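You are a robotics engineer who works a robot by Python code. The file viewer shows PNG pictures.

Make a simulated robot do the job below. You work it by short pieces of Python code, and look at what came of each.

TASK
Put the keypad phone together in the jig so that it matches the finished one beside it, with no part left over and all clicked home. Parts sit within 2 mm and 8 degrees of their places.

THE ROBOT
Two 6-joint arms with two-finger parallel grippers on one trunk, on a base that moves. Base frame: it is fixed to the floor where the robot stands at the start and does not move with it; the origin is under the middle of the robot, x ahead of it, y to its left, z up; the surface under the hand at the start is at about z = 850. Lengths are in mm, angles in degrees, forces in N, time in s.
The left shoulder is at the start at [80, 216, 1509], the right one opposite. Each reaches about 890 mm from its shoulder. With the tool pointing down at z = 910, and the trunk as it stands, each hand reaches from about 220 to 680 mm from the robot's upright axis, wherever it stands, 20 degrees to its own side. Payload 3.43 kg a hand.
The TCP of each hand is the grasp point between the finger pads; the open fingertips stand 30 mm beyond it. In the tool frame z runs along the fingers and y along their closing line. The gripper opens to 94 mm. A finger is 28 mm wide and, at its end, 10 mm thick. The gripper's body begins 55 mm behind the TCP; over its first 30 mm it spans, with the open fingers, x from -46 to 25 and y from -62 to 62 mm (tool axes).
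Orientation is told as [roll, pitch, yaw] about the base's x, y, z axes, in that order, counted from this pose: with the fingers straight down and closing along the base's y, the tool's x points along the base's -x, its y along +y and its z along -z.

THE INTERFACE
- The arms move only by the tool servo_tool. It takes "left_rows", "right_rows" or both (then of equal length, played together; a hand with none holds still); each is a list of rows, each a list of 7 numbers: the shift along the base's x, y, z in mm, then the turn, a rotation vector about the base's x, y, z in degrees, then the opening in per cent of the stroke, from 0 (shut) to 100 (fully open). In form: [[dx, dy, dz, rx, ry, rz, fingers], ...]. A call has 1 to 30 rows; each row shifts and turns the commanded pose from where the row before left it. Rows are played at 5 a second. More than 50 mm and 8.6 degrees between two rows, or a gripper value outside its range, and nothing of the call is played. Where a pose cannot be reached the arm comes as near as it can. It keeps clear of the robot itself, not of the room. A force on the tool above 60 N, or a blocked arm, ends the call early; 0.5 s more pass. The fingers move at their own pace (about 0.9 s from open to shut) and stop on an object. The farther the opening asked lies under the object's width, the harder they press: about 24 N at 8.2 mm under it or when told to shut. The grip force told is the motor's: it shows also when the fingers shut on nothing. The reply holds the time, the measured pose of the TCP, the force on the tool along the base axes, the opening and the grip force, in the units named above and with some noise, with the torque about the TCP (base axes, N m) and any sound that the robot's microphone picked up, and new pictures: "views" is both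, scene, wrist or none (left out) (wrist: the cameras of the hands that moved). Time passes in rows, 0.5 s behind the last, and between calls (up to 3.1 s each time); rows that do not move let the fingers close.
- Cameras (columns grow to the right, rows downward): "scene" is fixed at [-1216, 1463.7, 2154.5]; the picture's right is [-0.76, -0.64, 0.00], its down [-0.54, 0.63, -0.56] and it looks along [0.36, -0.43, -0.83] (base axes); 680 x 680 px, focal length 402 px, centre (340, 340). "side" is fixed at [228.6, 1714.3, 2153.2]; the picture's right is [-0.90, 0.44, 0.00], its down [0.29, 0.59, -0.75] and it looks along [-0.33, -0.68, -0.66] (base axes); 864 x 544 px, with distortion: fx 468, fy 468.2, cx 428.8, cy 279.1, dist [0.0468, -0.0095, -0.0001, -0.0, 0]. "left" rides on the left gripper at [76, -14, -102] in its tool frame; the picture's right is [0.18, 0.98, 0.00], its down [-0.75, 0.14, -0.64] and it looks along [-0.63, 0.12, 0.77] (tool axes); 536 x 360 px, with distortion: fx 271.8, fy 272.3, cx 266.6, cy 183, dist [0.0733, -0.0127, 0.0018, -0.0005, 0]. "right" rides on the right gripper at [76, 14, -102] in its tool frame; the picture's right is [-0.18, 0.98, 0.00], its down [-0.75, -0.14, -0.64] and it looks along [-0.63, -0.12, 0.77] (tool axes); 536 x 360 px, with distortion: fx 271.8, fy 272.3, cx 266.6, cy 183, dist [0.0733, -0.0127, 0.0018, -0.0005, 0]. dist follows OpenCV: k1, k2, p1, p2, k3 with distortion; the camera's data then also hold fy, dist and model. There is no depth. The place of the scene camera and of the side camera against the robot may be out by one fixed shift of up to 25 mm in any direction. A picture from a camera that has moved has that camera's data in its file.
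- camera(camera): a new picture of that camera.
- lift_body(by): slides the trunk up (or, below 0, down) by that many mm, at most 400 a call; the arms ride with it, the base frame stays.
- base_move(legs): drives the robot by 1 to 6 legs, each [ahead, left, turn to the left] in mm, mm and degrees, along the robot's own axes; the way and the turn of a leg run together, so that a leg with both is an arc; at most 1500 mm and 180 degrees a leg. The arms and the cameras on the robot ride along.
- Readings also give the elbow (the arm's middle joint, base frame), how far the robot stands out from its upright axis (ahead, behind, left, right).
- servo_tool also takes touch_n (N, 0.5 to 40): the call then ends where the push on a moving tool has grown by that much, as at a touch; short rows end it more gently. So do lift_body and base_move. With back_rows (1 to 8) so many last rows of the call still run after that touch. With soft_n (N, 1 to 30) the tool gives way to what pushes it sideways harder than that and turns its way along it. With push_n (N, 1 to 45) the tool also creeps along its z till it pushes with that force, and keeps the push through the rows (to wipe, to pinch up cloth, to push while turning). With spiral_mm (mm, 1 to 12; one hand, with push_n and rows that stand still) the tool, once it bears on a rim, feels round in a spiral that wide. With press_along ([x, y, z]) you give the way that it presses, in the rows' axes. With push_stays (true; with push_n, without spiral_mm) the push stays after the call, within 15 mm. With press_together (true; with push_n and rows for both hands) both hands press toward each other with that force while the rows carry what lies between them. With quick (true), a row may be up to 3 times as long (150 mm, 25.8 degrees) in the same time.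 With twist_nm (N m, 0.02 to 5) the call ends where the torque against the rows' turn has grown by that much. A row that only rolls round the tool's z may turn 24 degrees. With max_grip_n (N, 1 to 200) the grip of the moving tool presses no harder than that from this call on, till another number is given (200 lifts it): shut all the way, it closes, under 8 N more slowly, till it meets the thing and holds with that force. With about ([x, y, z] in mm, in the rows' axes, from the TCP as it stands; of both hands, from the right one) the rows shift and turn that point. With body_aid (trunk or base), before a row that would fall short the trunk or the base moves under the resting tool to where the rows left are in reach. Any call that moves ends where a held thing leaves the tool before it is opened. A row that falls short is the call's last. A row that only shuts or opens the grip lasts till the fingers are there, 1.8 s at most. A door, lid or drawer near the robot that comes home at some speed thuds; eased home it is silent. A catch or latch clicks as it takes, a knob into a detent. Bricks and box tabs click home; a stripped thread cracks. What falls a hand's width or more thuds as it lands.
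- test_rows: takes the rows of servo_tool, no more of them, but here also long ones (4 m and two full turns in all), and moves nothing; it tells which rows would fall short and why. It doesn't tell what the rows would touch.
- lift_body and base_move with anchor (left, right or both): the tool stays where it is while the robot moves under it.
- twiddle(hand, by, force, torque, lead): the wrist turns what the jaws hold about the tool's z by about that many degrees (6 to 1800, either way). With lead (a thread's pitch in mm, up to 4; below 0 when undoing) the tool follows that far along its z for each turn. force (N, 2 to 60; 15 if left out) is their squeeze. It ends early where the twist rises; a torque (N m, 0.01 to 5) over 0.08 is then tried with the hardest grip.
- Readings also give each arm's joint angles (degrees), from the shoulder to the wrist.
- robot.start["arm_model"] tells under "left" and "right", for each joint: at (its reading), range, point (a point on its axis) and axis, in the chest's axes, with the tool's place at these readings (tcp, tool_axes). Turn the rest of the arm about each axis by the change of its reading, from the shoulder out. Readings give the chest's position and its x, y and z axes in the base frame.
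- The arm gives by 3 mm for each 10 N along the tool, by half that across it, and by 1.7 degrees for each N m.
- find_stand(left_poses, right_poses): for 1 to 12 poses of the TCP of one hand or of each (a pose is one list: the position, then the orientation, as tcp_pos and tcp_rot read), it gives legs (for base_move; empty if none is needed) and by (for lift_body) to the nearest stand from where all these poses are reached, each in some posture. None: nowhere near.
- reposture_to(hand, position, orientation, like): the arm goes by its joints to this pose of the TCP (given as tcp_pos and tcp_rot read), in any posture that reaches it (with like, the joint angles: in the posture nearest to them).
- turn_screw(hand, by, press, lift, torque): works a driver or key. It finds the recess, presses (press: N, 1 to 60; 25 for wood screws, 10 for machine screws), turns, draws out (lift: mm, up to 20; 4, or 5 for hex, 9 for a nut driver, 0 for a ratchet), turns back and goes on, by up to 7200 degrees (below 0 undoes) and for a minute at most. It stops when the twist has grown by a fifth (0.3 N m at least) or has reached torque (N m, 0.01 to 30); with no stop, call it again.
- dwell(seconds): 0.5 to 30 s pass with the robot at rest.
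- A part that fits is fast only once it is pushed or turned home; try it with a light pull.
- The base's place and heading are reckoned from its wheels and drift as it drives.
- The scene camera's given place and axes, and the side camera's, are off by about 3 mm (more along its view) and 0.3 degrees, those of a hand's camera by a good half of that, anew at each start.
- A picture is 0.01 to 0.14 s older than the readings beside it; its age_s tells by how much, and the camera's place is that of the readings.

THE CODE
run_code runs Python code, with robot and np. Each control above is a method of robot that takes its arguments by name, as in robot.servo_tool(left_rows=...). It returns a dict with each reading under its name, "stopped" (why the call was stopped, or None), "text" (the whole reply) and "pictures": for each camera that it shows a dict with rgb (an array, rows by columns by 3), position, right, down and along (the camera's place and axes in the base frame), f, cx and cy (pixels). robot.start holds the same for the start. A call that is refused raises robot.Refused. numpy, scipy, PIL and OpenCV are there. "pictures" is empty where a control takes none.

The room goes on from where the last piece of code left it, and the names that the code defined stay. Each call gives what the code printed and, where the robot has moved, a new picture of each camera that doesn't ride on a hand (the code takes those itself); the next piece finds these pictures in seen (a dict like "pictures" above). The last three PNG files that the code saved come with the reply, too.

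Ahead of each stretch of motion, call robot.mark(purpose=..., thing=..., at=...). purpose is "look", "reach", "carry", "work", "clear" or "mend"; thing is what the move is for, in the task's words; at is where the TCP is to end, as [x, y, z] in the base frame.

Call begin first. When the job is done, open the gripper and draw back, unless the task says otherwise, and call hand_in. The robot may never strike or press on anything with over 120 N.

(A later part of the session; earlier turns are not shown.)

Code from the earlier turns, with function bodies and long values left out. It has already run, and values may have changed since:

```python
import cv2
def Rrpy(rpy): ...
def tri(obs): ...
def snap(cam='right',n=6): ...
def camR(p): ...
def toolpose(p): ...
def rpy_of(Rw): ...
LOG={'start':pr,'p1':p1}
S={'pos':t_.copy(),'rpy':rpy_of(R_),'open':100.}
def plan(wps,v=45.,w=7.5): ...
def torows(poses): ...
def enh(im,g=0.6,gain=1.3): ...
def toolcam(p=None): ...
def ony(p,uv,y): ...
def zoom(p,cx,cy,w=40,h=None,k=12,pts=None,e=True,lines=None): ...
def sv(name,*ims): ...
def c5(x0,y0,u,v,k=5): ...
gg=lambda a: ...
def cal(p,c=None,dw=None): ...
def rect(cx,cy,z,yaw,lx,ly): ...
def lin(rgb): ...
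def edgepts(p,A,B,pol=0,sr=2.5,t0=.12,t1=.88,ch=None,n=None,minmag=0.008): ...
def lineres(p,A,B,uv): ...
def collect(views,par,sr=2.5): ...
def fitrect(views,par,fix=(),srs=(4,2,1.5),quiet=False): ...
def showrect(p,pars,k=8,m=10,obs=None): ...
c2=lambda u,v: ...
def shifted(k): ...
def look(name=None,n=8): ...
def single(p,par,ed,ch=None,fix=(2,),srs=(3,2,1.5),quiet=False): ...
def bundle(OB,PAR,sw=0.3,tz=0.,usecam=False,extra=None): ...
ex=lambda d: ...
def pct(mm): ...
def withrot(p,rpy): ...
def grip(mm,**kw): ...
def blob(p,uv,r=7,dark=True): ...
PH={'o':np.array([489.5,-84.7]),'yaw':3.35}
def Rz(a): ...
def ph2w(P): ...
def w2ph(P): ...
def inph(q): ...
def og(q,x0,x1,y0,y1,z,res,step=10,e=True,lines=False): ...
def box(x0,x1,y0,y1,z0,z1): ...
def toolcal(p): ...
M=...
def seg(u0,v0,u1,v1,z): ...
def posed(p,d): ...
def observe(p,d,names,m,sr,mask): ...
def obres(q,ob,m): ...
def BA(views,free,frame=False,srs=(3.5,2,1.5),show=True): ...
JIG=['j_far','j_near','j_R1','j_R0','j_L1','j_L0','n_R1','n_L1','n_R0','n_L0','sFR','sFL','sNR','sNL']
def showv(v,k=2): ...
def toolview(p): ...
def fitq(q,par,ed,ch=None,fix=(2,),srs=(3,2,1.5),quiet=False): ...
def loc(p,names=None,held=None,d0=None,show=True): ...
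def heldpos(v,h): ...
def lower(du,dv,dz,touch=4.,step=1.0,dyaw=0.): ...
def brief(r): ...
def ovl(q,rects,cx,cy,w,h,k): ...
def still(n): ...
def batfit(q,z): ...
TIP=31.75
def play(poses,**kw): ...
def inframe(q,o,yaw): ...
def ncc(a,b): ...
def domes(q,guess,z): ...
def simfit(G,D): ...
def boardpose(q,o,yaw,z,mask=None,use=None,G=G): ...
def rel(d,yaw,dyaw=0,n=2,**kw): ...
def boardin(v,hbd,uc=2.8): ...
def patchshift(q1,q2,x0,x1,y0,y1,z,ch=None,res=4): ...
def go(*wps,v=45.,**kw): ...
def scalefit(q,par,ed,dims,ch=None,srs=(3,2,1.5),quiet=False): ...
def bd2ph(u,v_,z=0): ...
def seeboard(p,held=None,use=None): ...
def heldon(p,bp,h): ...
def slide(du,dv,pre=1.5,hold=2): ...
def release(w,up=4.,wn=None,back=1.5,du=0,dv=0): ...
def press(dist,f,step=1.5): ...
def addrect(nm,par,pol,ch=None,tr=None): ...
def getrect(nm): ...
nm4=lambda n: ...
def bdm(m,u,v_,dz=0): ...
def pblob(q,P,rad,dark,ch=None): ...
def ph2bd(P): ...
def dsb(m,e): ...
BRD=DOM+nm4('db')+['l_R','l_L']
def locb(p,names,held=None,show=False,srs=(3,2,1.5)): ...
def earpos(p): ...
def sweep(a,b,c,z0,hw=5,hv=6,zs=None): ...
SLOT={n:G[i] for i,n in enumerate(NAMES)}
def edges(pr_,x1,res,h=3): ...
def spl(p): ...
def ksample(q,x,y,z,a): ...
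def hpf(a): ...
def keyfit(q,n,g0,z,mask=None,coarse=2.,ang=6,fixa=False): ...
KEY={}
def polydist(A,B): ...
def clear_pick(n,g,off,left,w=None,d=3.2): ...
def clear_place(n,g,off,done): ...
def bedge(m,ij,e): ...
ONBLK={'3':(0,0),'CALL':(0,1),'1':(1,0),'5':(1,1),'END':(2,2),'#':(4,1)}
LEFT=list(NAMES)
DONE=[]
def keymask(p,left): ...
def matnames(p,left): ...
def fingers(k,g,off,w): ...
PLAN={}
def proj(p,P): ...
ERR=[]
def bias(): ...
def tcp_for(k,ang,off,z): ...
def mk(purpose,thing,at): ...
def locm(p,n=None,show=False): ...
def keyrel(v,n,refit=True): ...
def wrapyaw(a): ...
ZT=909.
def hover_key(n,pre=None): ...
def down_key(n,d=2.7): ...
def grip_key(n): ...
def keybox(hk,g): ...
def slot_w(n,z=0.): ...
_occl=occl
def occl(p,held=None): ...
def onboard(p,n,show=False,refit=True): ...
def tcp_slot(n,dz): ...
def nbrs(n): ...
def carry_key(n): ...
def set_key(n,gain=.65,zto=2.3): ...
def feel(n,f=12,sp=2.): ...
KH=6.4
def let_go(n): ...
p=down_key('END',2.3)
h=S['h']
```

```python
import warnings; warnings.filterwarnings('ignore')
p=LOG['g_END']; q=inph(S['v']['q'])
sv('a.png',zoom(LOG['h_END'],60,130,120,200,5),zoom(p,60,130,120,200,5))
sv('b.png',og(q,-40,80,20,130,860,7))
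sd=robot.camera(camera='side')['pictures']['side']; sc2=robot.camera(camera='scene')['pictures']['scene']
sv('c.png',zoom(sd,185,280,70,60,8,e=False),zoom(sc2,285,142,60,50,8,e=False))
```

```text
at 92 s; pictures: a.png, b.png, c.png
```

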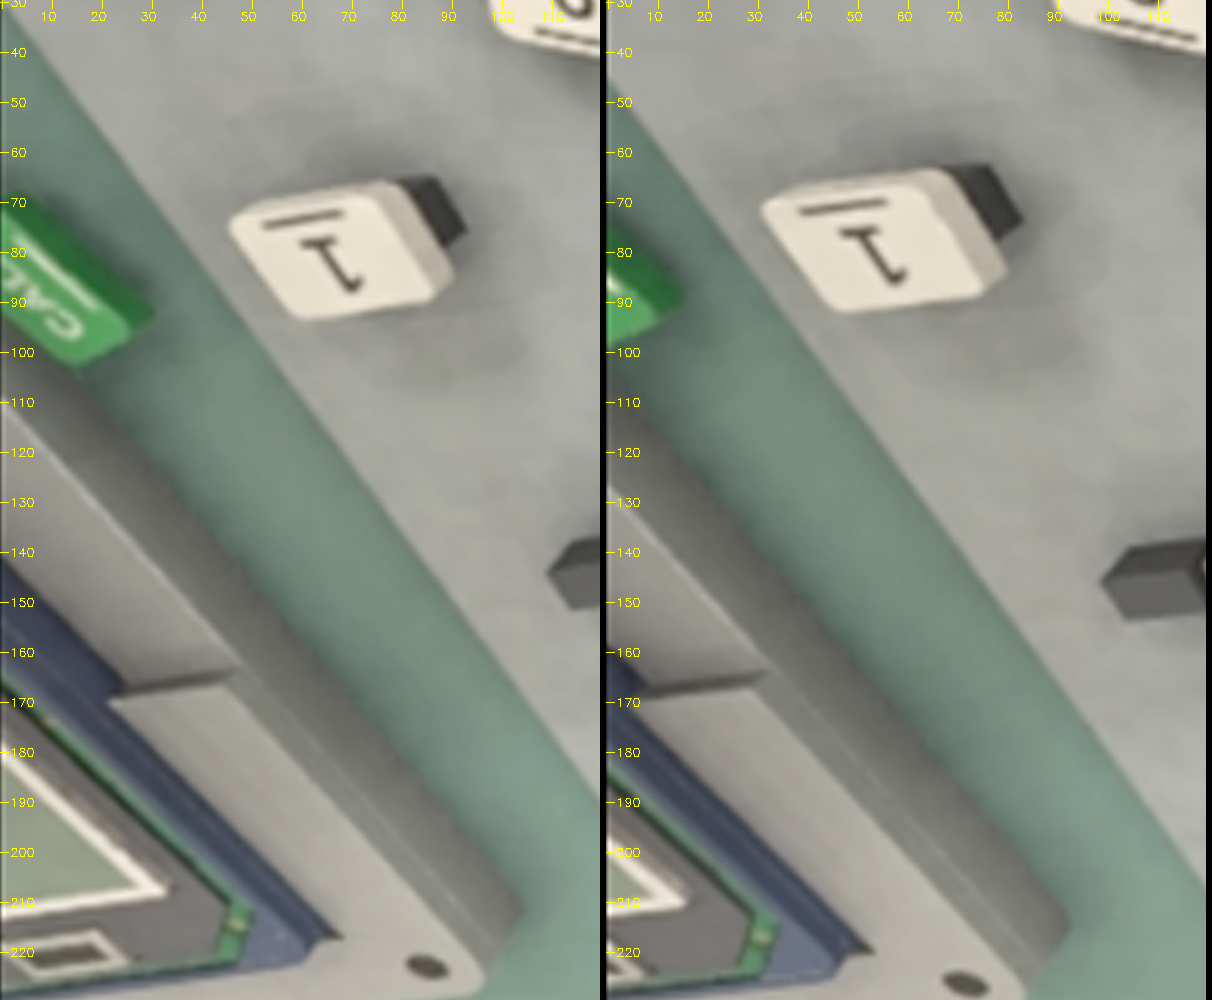

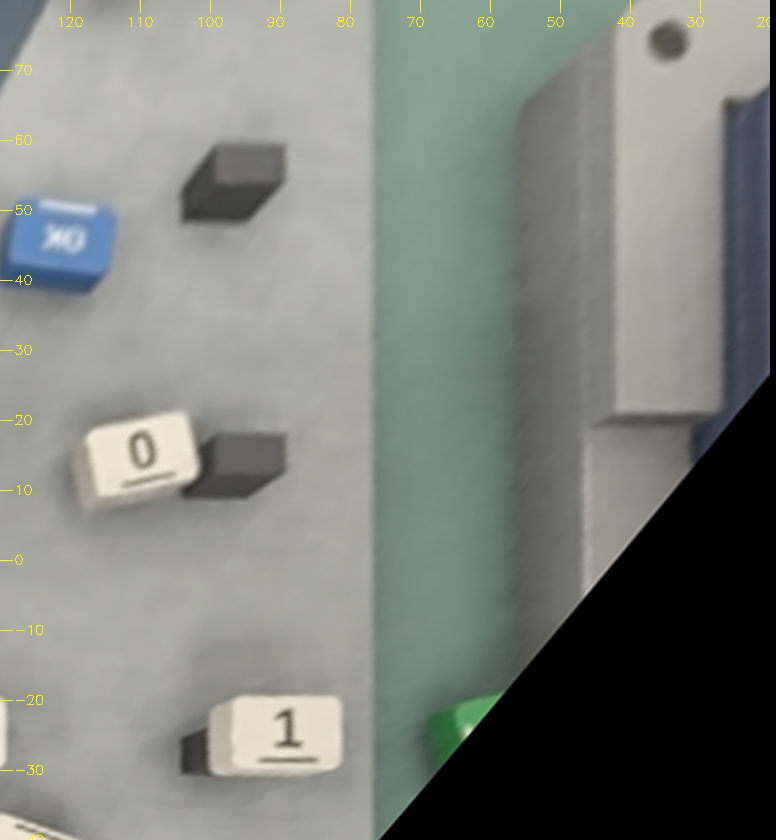

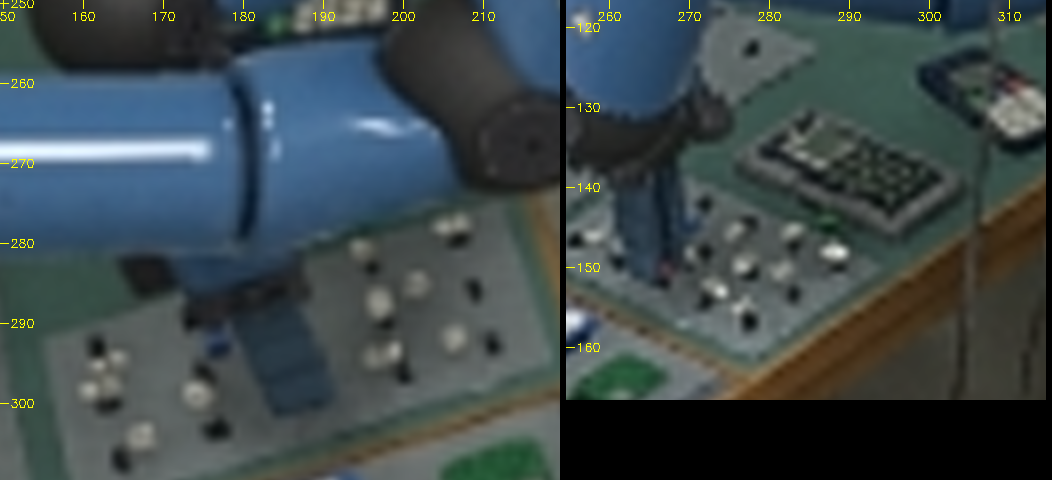

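```python
DONE.remove('CALL')
def travel(T,yw,zclear,zt,o_new=None,v=42.):
    """straight up till clear, an arc over, and straight down at the end; the opening changes only once clear"""
    c=S['pos'].copy(); rp0=S['rpy'].copy(); o=S['open']; o2=o if o_new is None else o_new; ps=[]
    up=zclear-c[2]
    if up>1:
        for f_ in ([.45,1.] if up<11 else [.22,.62,1.]): ps.append((c+[0,0,up*f_],rp0,o))
    keep=dict(S); S['pos']=ps[-1][0].copy() if ps else c
    dirv=np.r_[(T-c)[:2],0]; L_=np.linalg.norm(dirv); dirv/=L_; y0=rp0[2]; a=min(12,L_/3)
    mid=plan([(np.r_[c[:2],zt]+dirv*a,[0,0,y0+(yw-y0)*.05],o2),(np.r_[T[:2],zt]-dirv*a,[0,0,yw-(yw-y0)*.04],o2),(np.r_[T[:2],max(T[2]+2.5,zt-4)],[0,0,yw],o2)],v)
    S['pos']=keep['pos']
    ps+=[(a_,b_,o if (i==0 and up>1) else o2) for i,(a_,b_,_) in enumerate(mid)]
    z1=ps[-1][0][2]; dn=z1-T[2]
    for f_ in ([1.] if dn<4 else [.7,1.]): ps.append((np.r_[T[:2],z1-dn*f_],np.array([0,0,yw]),o2))
    return play(ps)
def relevel(p):
    m_=(rpy_of(p['R'])+p['readrot'])/2; d=(m_-S['rpy']+180)%360-180
    if np.abs(d).max()>.25: S['rpy']=S['rpy']+d*.8; print(' relevel',np.round(d,2))
def keyrel(v,n,refit=True):
    q=v['q']; k=KEY[n]
    k2,s_=keyfit(inph(q),n,k[[0,1,3]],k[2],occl(v['p']),coarse=1.5,ang=4); print(' key',n,np.round(k2-k,2),'match',s_)
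    if s_>.75:
        if abs(k2[3]-k[3])<4: k2[3]=k[3]
        k=KEY[n]=k2
    yaw=rpy_of(q['TR'])[2]; d=(ph2w(k[:3])-q['T'])@Rz(yaw)
    return np.r_[d,(k[3]+PH['yaw']-yaw+PLAN[n]['g']+180)%360-180]
def hover_key(n,purpose='reach',zobs=859.):
    pl_=PLAN[n]; k=KEY[n]; a=wrapyaw(k[3]+pl_['g']+pl_['dy']); zh=max(k[2],zobs)+TIP+4
    T=tcp_for(k,a,pl_['off'],zh)-bias()
    mk(purpose,'key '+n,tcp_for(k,a,pl_['off'],k[2]+TIP-2.6))
    travel(T,a+PH['yaw'],908.5,912.,pct(pl_['w']))
    p=look('h_'+n); v=locm(p); h=keyrel(v,n); print(' key in hand frame',np.round(h,2),'wanted off',pl_['off']); S['v']=v; relevel(p); return p
def carry_key(n,purpose='carry'):
    dz=9.2 if nbrs(n) else 5.
    T,yw=tcp_slot(n,dz); mk(purpose,'key '+n,tcp_slot(n,0)[0]); T=T-bias()
    travel(T,yw,min(905.,max(S['pos'][2]+9,903.)),max(T[2]+5,916. if DONE else 911.),v=40)
    p=look('c_'+n); ERR.append(onboard(p,n)); relevel(p); return p
def feel(n,f=12,sp=2.):
    mk('work','key '+n,tcp_slot(n,0)[0])
    r=play(still(2),push_n=f,spiral_mm=sp); ERR.clear()
    p=look('f_'+n); onboard(p,n); S['snap']='heard: snap' in r['text']; return p
def grip_key(n,shift=None,dyaw=0):
    pl_=PLAN[n]; wk=15 if pl_['g']%180==0 else 10
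    if shift is None: grip(wk-7.5)
    else:
        c=S['pos']+shift; rp=S['rpy']+[0,0,dyaw]; play([(c,rp,S['open']),(c,rp,pct(wk-7.5))])
    w=S['r']['right_gripper_width']
    p=look('i_'+n)
    v=dict(p=p,names=matnames(p,LEFT)+JIG); BA([v],[],show=False,srs=(3,2,1.5)); q=posed(p,v['d']); ERR.append(q['T']-p['cmd']); LEFT.remove(n)
    z=KEY[n][2]-q['T'][2]; h=S['h']
    hk,s_=keyfit(toolview(p),n,[h[0],0,-pl_['g']],z,_occl(p),coarse=2,ang=3)
    print(' width',w,'held',np.round(hk,2),'match',s_,'depth',round(TIP+z,2)); S['hk']=hk
    assert wk-2<w<wk+.6 and s_>.65
    return p
KEY['END'][3]=-90.
relevel(LOG['g_END'])
c=S['pos']+[-.5,0,.9]; play([(c,np.array([0,0,3.4]),S['open'])])
p=grip_key('END'); sv('b.png',zoom(p,267,130,70,60,12))
```

```text
relevel [ 0.04 -0.47  0.33]
t 92.6 | pos [499.1, 101.2, 894.7] F [-0.3, 0.0, 0.2] T [-0.02, 0.01, 0.0] w 14.1 gf 0.0 q6 -99.4 trunk 80.0
t 93.7 | pos [497.6, 101.6, 895.4] F [0.0, -0.7, 1.0] T [0.02, -0.01, 0.03] w 9.0 gf 16.9 q6 -99.4 trunk 80.0
cam-read [-0.73 -0.17  1.56] read-cmd [ 2.49 -0.47 -0.5 ] rpy cam [-0.03  0.19  3.46] read [-0.1  0.2  3.4]
 width 9.0 held [ -1.44   0.12 -29.8  -89.17] match 0.88 depth 1.95
at 94 s; pictures: scene, side, b.png
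```

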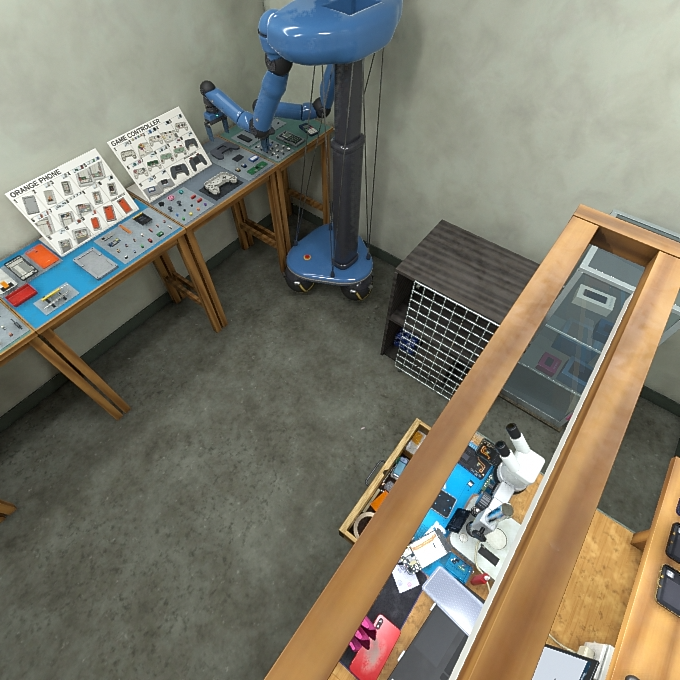

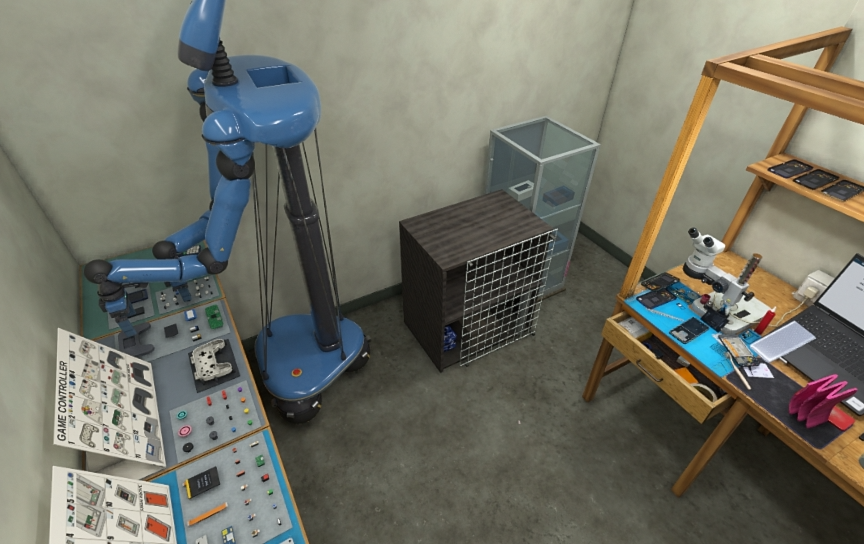

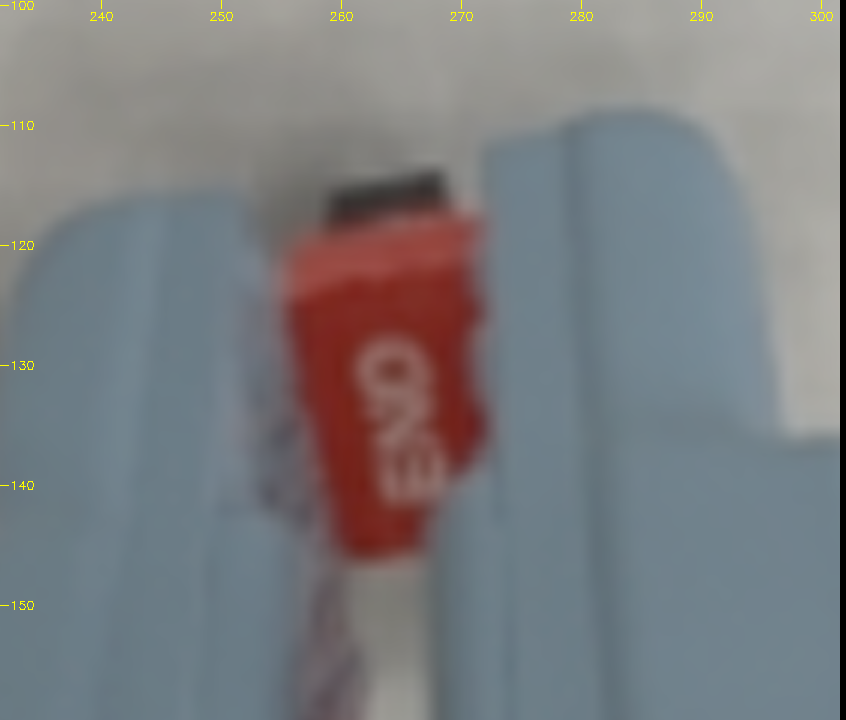

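```python
p=carry_key('END'); sv('a.png',showv(S['v']))
```

```text
t 98.0 | pos [490.0, -101.2, 906.8] F [0.1, -0.9, -0.3] T [-0.02, -0.01, 0.01] w 9.0 gf 16.2 q6 -105.3 trunk 80.0
cam-read [ 0.09 -0.36  0.61] read-cmd [ 1.81 -2.32 -0.44] rpy cam [-0.000e+00 -8.000e-02  9.338e+01] read [ 0.   0.1 93.2]
 board [-2.99  0.46 -0.1 ] n 23 | slip [ 0.15  0.07 -1.45] 0.85 | KEY OFF SEAT [ 1.93 -2.23  4.71] yaw 0.14 | true-cmd [ 2.66 -2.55 -0.74]
at 98 s; pictures: scene, side, a.png
```

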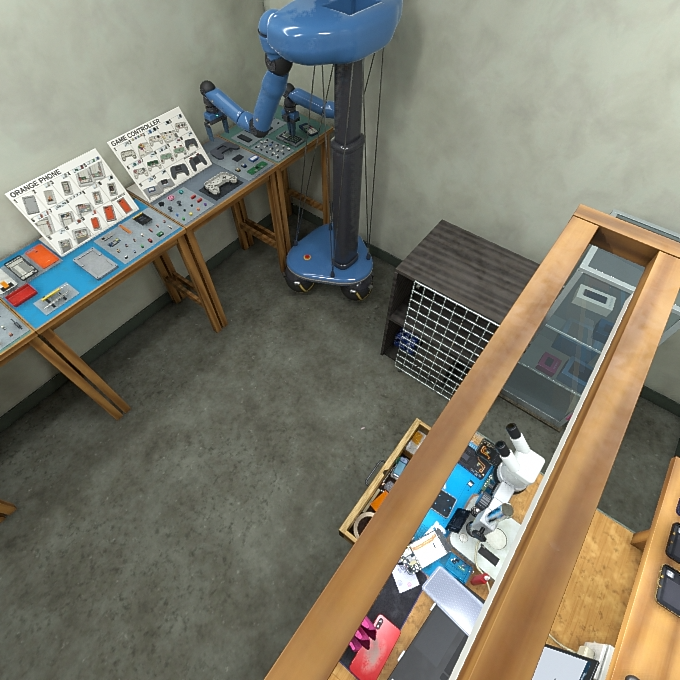

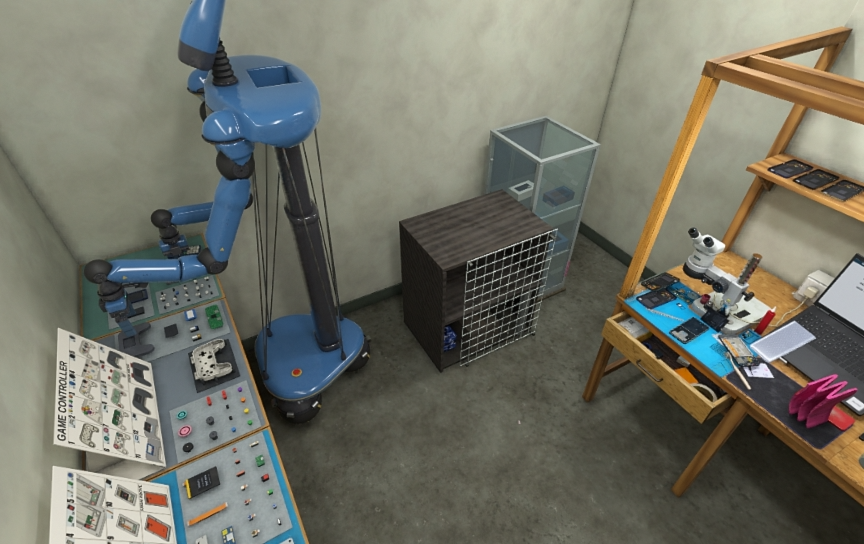

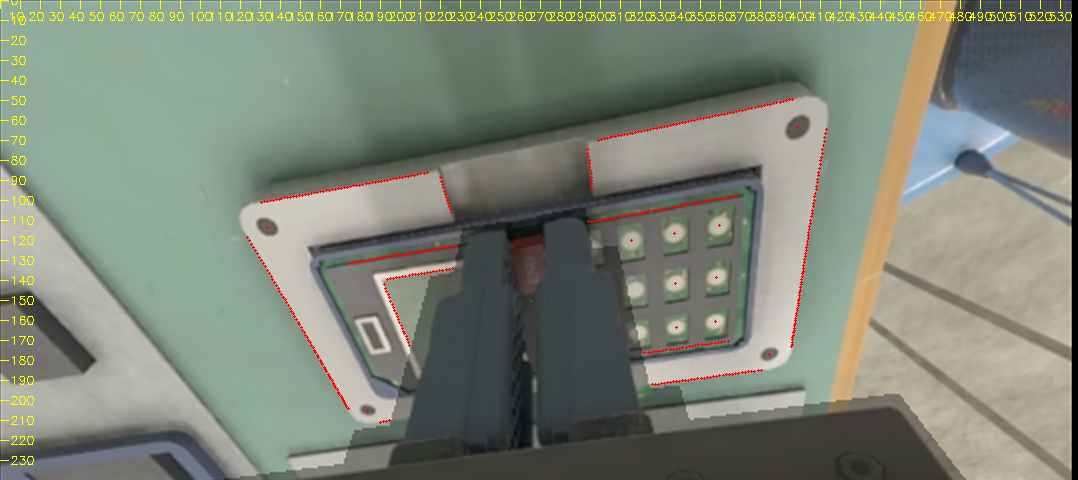

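```python
set_key('END',.8); e=S['e']
assert np.abs(e[:2]).max()<1.7
p=feel('END'); sv('b.png',zoom(p,267,120,90,70,10))
```

```text
t 99.1 | pos [490.1, -98.4, 905.1] F [0.7, -0.1, -0.1] T [0.01, 0.02, -0.01] w 9.0 gf 16.7 q6 -104.8 trunk 80.0
cam-read [-1.56 -0.73 -0.76] read-cmd [ 3.56 -1.21  0.28] rpy cam [-3.00e-02 -1.00e-01  9.33e+01] read [ 0.   0.1 93.2]
 board [-2.96  0.48 -0.09] n 23 | slip [ 0.12  0.09 -0.62] 0.84 | KEY OFF SEAT [0.59 0.49 2.25] yaw 0.1 | true-cmd [ 2.85 -1.58 -0.79]
t 100.7 | pos [489.8, -97.4, 902.3] F [-1.9, -1.4, 1.8] T [-0.02, 0.02, -0.02] w 9.0 gf 16.7 q6 -104.5 trunk 80.0
   >> the right tool went since the first touch: [-0.1, -0.2, -0.2] | heard: snap | stopped in row 2 (right hand): it sank and bears again, or is held from two sides; the commanded pose is now the measured one
cam-read [-0.12 -1.04 -0.36] read-cmd [0. 0. 0.] rpy cam [ 0.22  0.   93.33] read [ 0.1  0.1 93.2]
 board [-2.62  0.47 -0.08] n 22 | slip [ 0.58 -0.01 -0.98] 0.85 | KEY OFF SEAT [ 0.29  0.2  -0.78] yaw 0.09 | true-cmd [-0.25 -1.62 -1.3 ]
at 101 s; pictures: scene, side, b.png
```

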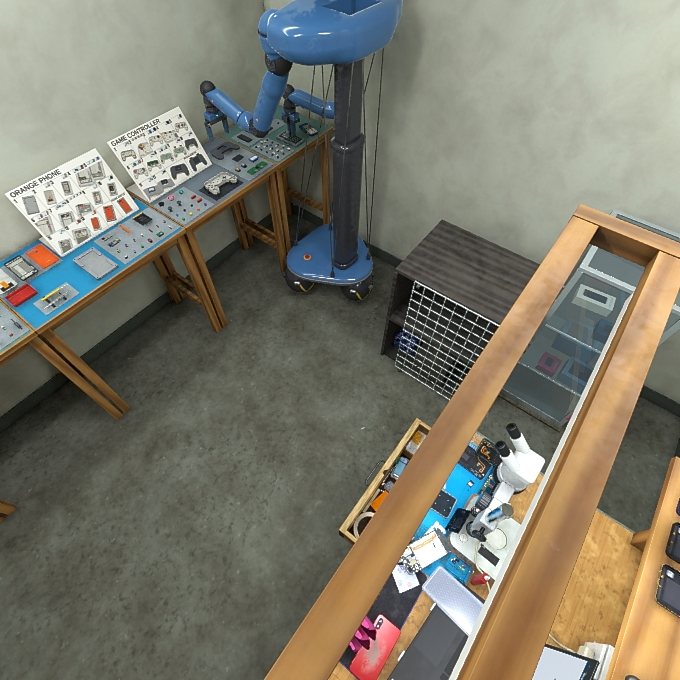

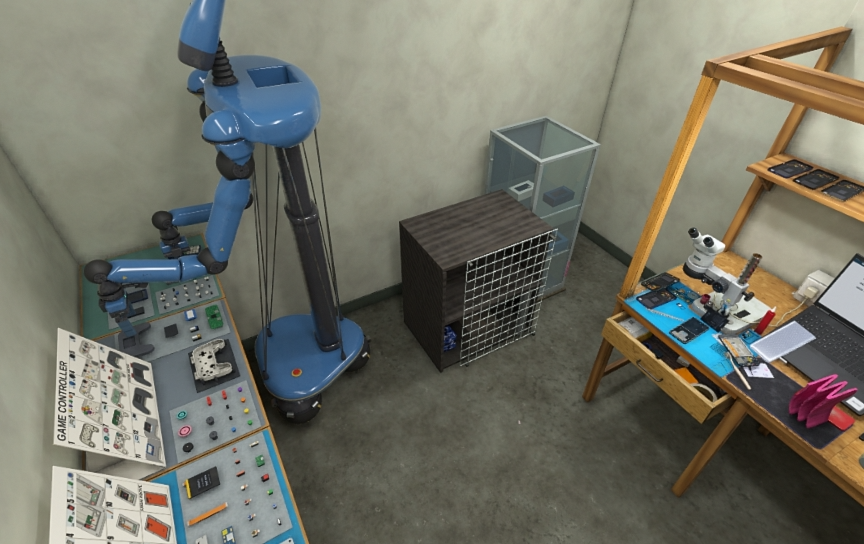

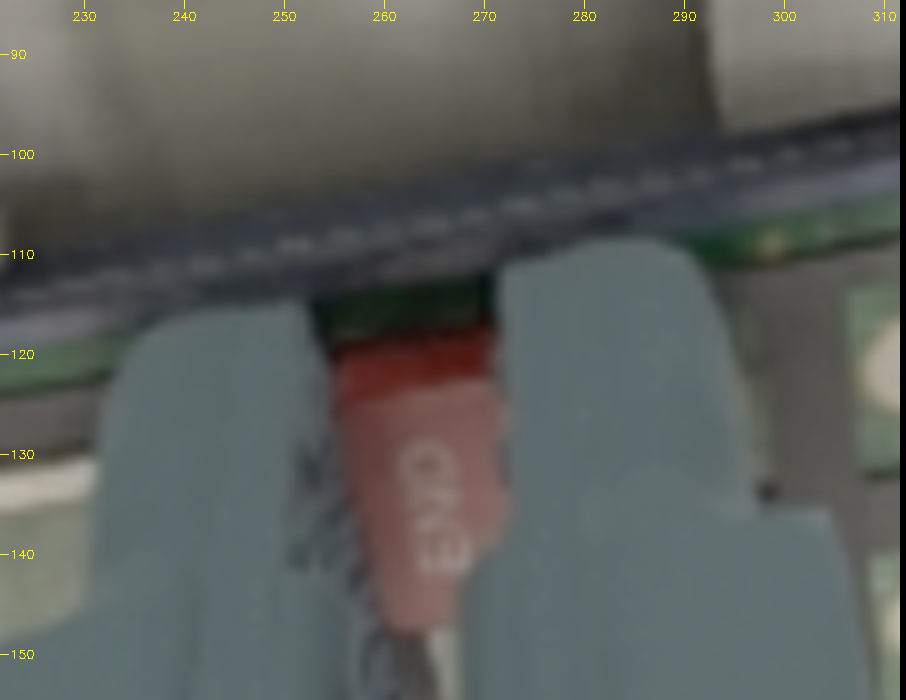

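```python
S['pos']=S['v']['q']['T'].copy()
def feel(n,f=12,sp=2.):
    mk('work','key '+n,tcp_slot(n,0)[0])
    r=play(still(2),push_n=f,spiral_mm=sp); ERR.clear()
    p=look('f_'+n); onboard(p,n); S['snap']='heard: snap' in r['text']; S['pos']=S['v']['q']['T'].copy(); return p
ph_=LOG['h_END']; vv=dict(p=ph_,names=matnames(ph_,LEFT+['END'])+JIG); BA([vv],[],show=False); qh=inph(posed(ph_,vv['d']))
sv('a.png',og(qh,-50,0,35,105,855,14,5))
mm=np.zeros((360,536),bool); mm[:,:2]=True
for a in(-90,-80,-70): print(keyfit(qh,'CALL',[-28,56,a],855,mm,coarse=3))
```

```text
(array([-25.15505224,  53.58788103, 855.        , -75.14659024]), 0.97)
(array([-25.16172329,  53.58437734, 855.        , -75.08750106]), 0.97)
(array([-25.17578173,  53.57785125, 855.        , -75.00772402]), 0.97)
at 101 s; pictures: a.png
```

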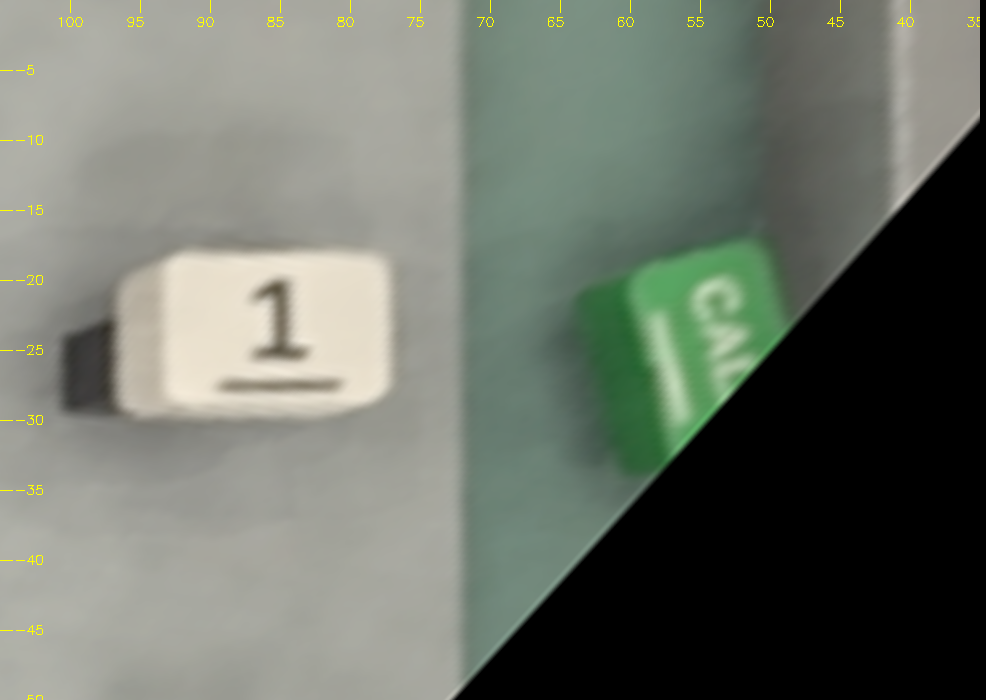

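```python
KEY['CALL']=np.array([-25.17,53.6,855.1,-75.1]); LEFT.append('CALL'); ONBLK.pop('CALL')
PLAN['CALL']=dict(g=180,dy=-8,off=-9.5,w=20.7)
let_go('END')
p=hover_key('CALL','mend',862.); sv('a.png',showv(S['v']))
```

```text
t 101.5 | pos [490.9, -97.1, 901.5] F [0.1, 0.6, -0.1] T [-0.02, -0.01, -0.01] w 13.2 gf 0.1 q6 -104.3 trunk 80.0
t 103.4 | pos [462.2, -22.4, 896.8] F [-0.2, 0.1, -0.6] T [0.0, 0.01, -0.02] w 21.1 gf 0.0 q6 -103.7 trunk 80.0
cam-read [-0.93 -0.5   0.99] read-cmd [ 1.31  0.67 -0.95] rpy cam [  0.12   0.14 100.18] read [  0.2   0.2 100.2]
 mat fix: n 19 d [-0.53 -0.48  0.12  0.25  0.11  0.04] true-cmd [ 0.78  0.19 -0.83]
 key CALL [ 0.15 -0.93  0.   -0.71] match 0.9
 key in hand frame [-10.49   0.76 -41.82   8.02] wanted off -9.5
at 103 s; pictures: scene, side, a.png
```

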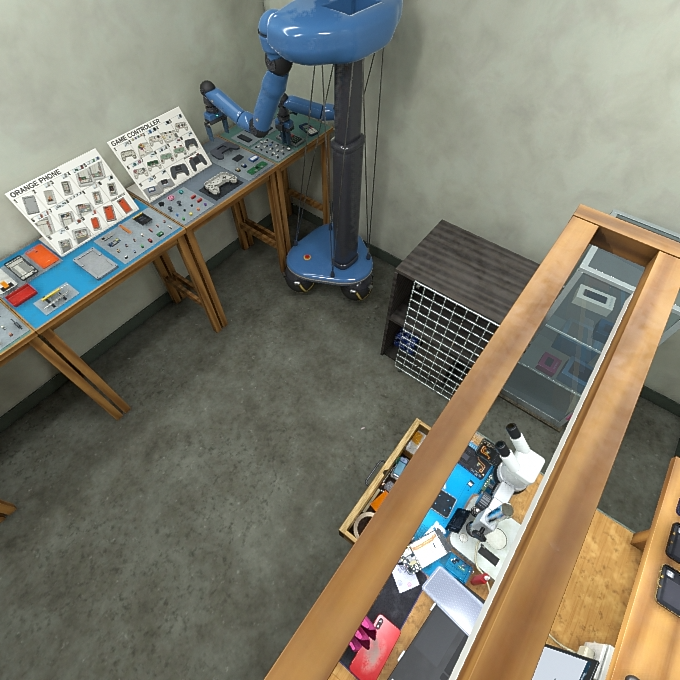

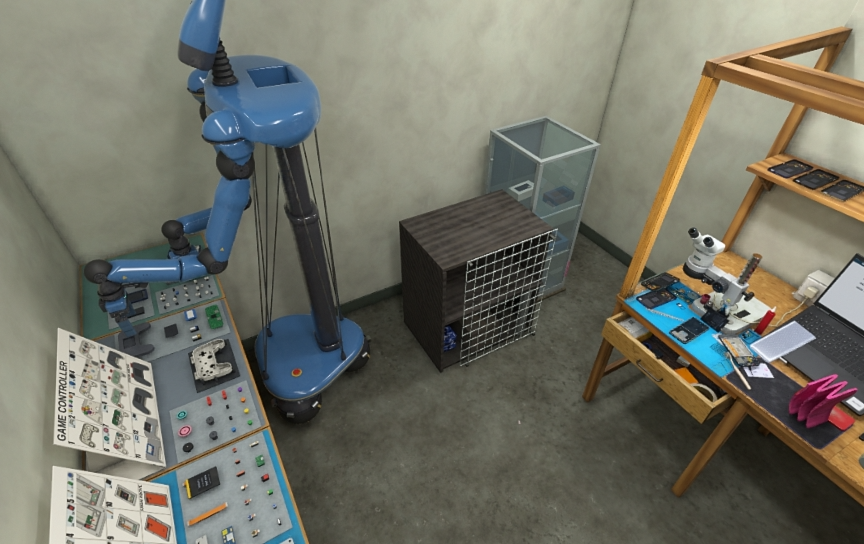

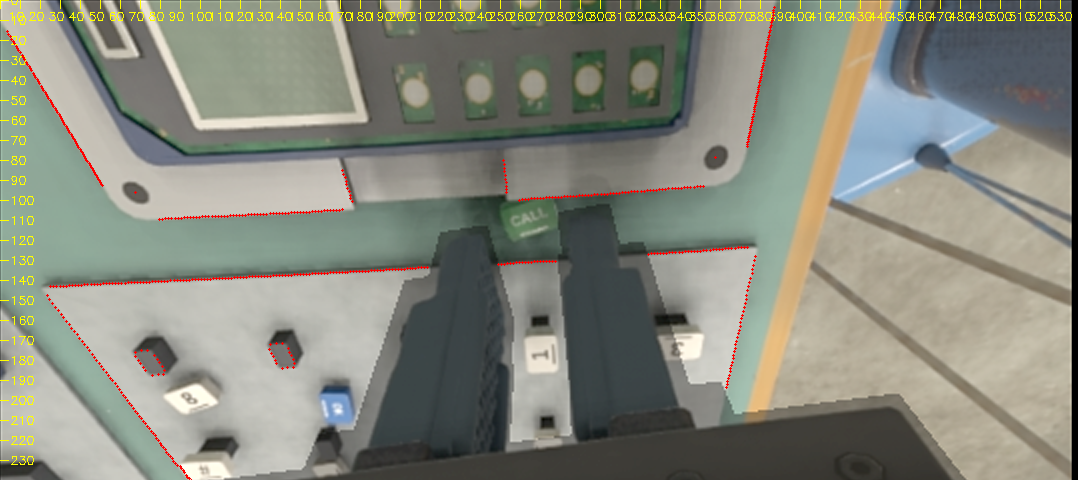

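```python
KEY['CALL'][1]=53.0; KEY['CALL'][2]=854.5; PLAN['CALL']['off']=-10.
p=down_key('CALL',3.); h=S['h']; assert abs(h[1])<2 and 1.8<TIP+h[2]<4.3 and not S['r']['stopped']
p=grip_key('CALL'); sv('b.png',zoom(p,267,120,70,60,12))
```

```text
t 104.8 | pos [461.7, -23.4, 882.2] F [-0.2, -0.4, -0.4] T [-0.01, -0.02, 0.02] w 21.1 gf 0.2 q6 -101.2 trunk 80.0
cam-read [0.01 0.11 1.75] read-cmd [ 1.14 -0.13 -1.51] rpy cam [1.4000e-01 1.0000e-02 1.0018e+02] read [  0.2   0.2 100.2]
 mat fix: n 19 d [-0.59 -0.42  0.83  0.17  0.08  0.07] true-cmd [ 0.55 -0.55 -0.68]
 key CALL [ 0.03 -0.05  0.   -2.16] match 0.86
 key in hand frame [-9.390e+00 -2.000e-02 -2.853e+01  8.010e+00] depth 3.22
t 105.8 | pos [462.1, -23.4, 882.3] F [-0.1, 0.6, 0.3] T [0.01, -0.02, 0.0] w 14.4 gf 18.0 q6 -101.2 trunk 80.0
cam-read [-0.03  0.1   1.74] read-cmd [ 1.54 -0.13 -1.41] rpy cam [1.7000e-01 1.0000e-02 1.0017e+02] read [  0.3   0.2 100.2]
 width 14.4 held [-9.0300e+00 -1.4000e-01 -2.8640e+01 -1.7346e+02] match 0.83 depth 3.11
at 106 s; pictures: scene, side, b.png
```

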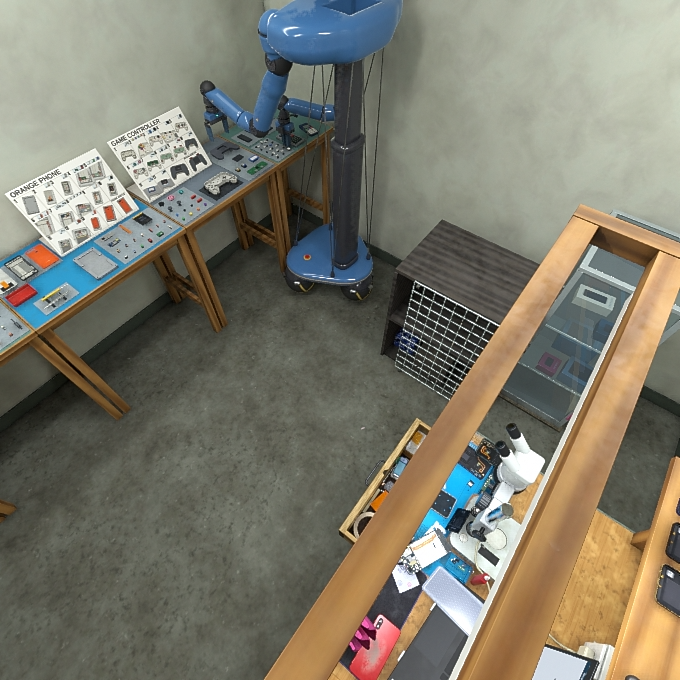

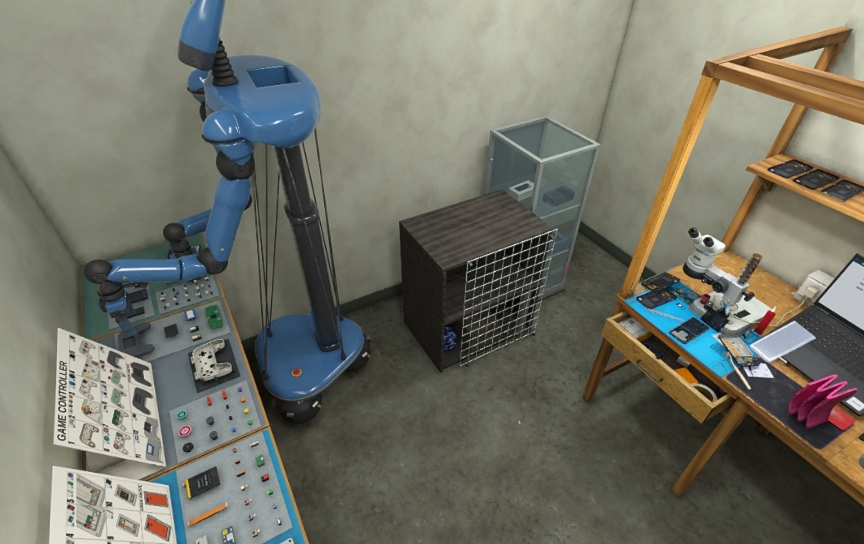

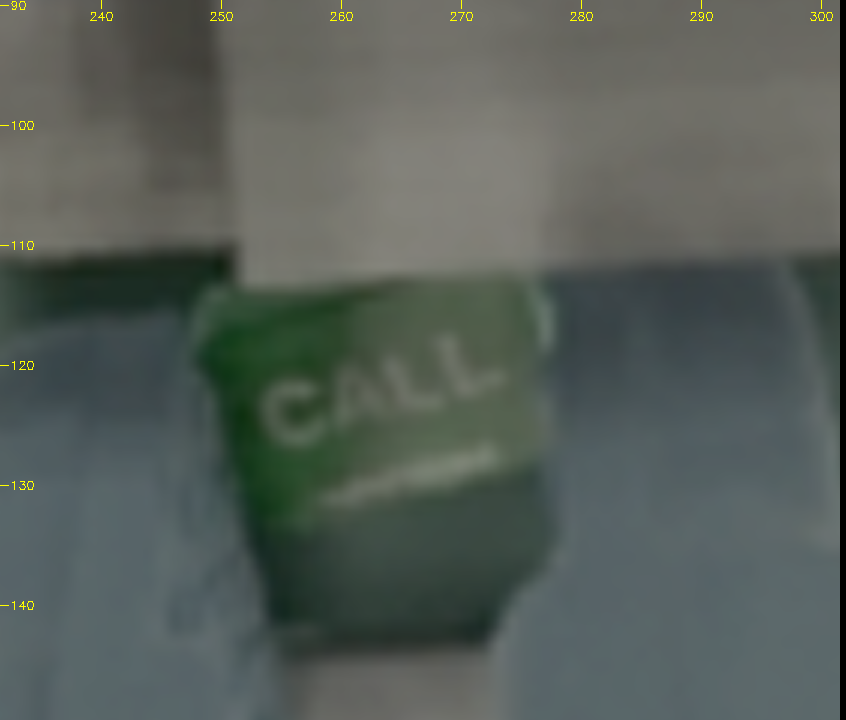

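```python
import inspect
def geff(n):
    g=PLAN[n]['g']; d=(-S['hk'][3]-g+180)%360-180
    return g+(d if abs(d)>1.2 else 0)
def tcp_slot(n,dz):
    a=PH['yaw']+M['ba']+geff(n); return slot_w(n,KH+dz)-Rz(a)@S['hk'][:3],a
def onboard(p,n,show=False,refit=True):
    pl_=PLAN[n]; hk=S['hk']
    v=dict(p=p,names=JIG+BRD,held=keybox(hk,pl_['g'])); BA([v],['bx','by','ba'],srs=(3,2,1.5),show=show); v['q']=posed(p,v['d']); S['v']=v
    h2,s_=keyfit(toolview(p),n,hk[[0,1,3]],hk[2],_occl(p),coarse=1.,ang=0); S['h2']=h2
    e=ph2bd(heldpos(v,hk))-np.r_[SLOT[n],KH]; ey=(rpy_of(v['q']['TR'])[2]-geff(n)-PH['yaw']-M['ba']+180)%360-180
    print(' board',np.round([M['bx'],M['by'],M['ba']],2),'n',len(v['ob']),'| slip',np.round((h2-hk)[[0,1,3]],2),s_,'| KEY OFF SEAT',np.round(e,2),'yaw',round(ey,2),'| true-cmd',np.round(v['q']['T']-p['cmd'],2))
    S['e']=e; S['ey']=ey; return v['q']['T']-p['cmd']
print(tcp_slot('CALL',5), DONE, LEFT)
p=carry_key('CALL','mend')
from PIL import Image
Image.fromarray(p['rgb']).resize((1072,720),Image.LANCZOS).save('/tmp/a.png')
```

```text
(array([478.23581776, -67.29199743, 905.61526103]), np.float64(176.72920043829964)) ['END'] ['OK', '1', '2', '3', '4', '5', '6', '7', '8', '9', '*', '0', '#']
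t 109.5 | pos [478.9, -65.7, 905.7] F [0.2, -0.3, 0.3] T [0.01, -0.01, -0.01] w 14.3 gf 17.6 q6 -105.0 trunk 80.0
cam-read [-0.28 -1.61 -0.36] read-cmd [ 1.25  1.34 -0.46] rpy cam [ 2.0000e-02 -1.1000e-01  1.7673e+02] read [  0.    0.  176.6]
 board [-2.86  0.41 -0.01] n 19 | slip [0.   0.   0.22] 0.89 | KEY OFF SEAT [0.42 0.92 4.52] yaw -0.1 | true-cmd [ 0.78  0.63 -1.  ]
at 109 s; pictures: scene, side, a.png
```

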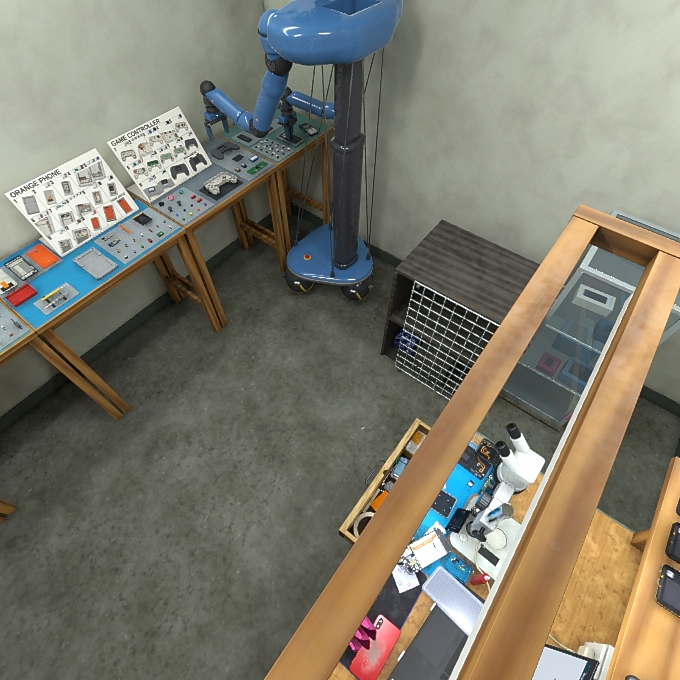

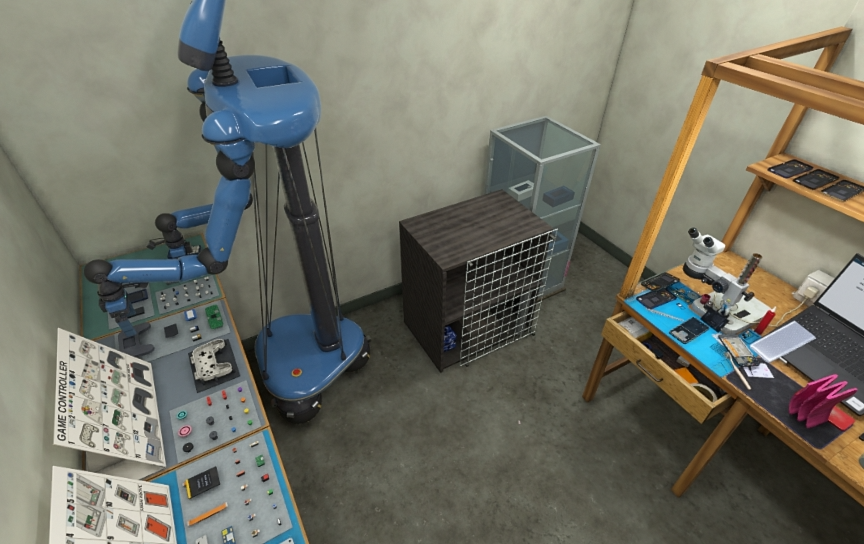

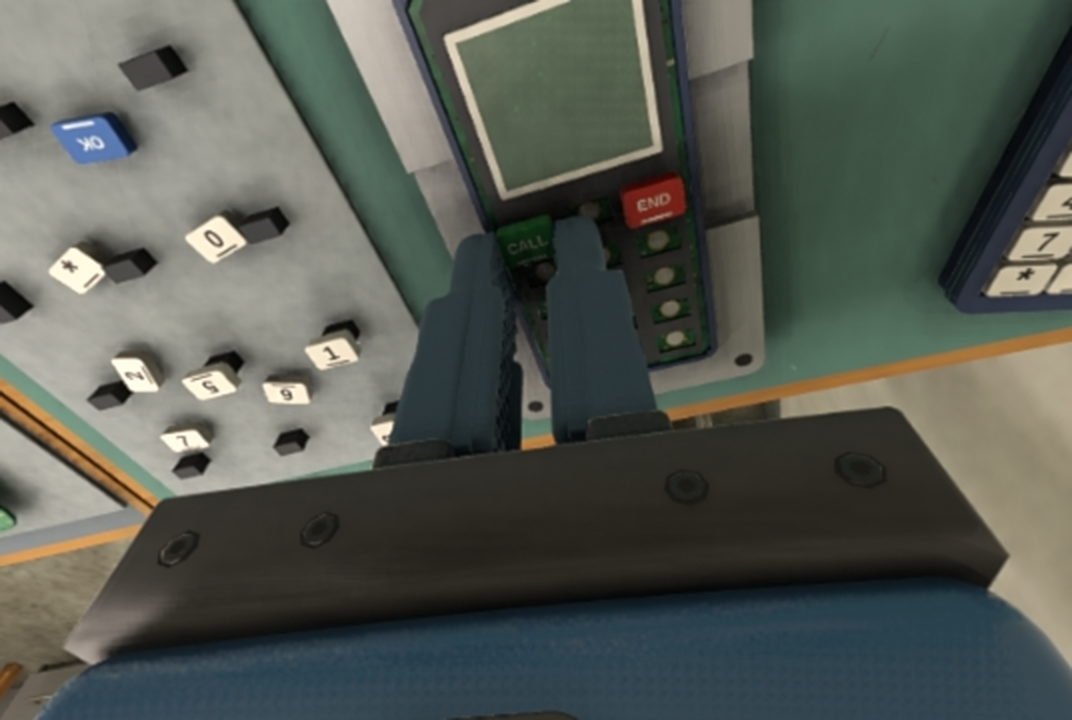

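```python
p=set_key('CALL',.8)
if np.abs(S['e'][:2]).max()<1.3:
    p=feel('CALL'); print(S['snap'], S['r']['text'][:600])
Image.fromarray(p['rgb']).resize((1072,720),Image.LANCZOS).save('/tmp/a.png')
```

```text
t 110.5 | pos [477.7, -67.2, 903.8] F [-0.3, -0.3, -0.8] T [0.01, 0.03, 0.03] w 14.3 gf 17.5 q6 -104.6 trunk 80.0
cam-read [ 0.93 -0.51  1.12] read-cmd [ 0.35  0.59 -0.14] rpy cam [-2.0000e-02 -2.0000e-02  1.7662e+02] read [  0.    0.  176.6]
 board [-2.88  0.39 -0.01] n 19 | slip [0.   0.02 0.16] 0.89 | KEY OFF SEAT [0.05 0.65 2.57] yaw -0.13 | true-cmd [ 0.7   1.05 -0.73]
t 112.3 | pos [477.2, -65.7, 900.1] F [-1.1, -1.0, 2.6] T [-0.1, 0.0, 0.01] w 14.3 gf 18.2 q6 -103.5 trunk 80.0
   >> the right tool went since the first touch: [-0.4, -0.3, -0.5] | heard: snap | stopped in row 2 (right hand): it sank and bears again, or is held from two sides; the commanded pose is now the measured one
cam-read [ 0.07 -1.33  1.33] read-cmd [0. 0. 0.] rpy cam [1.000e-01 5.700e-01 1.769e+02] read [1.000e-01 7.000e-01 1.768e+02]
 board [-2.98  0.37 -0.03] n 19 | slip [ 0.48 -0.14 -2.  ] 0.89 | KEY OFF SEAT [-0.09  0.22 -1.11] yaw 0.1 | true-cmd [ 0.32 -1.47 -0.68]
True t: 112.3
left_tcp_pos: [654.6, 278.0, 992.1]
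left_tcp_rot: [0.1, -0.1, 0.0]
left_force: [-0.5, -0.1, 0.0]
left_mean force: [-0.27, 0.01, 0.01]
left_wrist_torque: [-0.01, 0.01, 0.0]
left_gripper_width: 94.0
left_finger_force: 0.1
left_joint angles: [7.7, 21.4, 0.0, 92.2, 0.0, -113.6, -7.7]
left_elbow: [354.1, 236.4, 1104.1]
right_tcp_pos: [477.2, -65.7, 900.1]
right_tcp_rot: [0.1, 0.7, 176.8]
right_force: [-1.1, -1.0, 2.6]
right_mean force: [-0.46, -0.49, 6.9]
right_wrist_torque: [-0.1, 0.0, 0.01]
right_gripper_width: 14.3
right_finger_force: 18.2
right_joint angles: [-27.6, -4.6, 0.0, 108.6, -
at 113 s; pictures: scene, side, a.png
```

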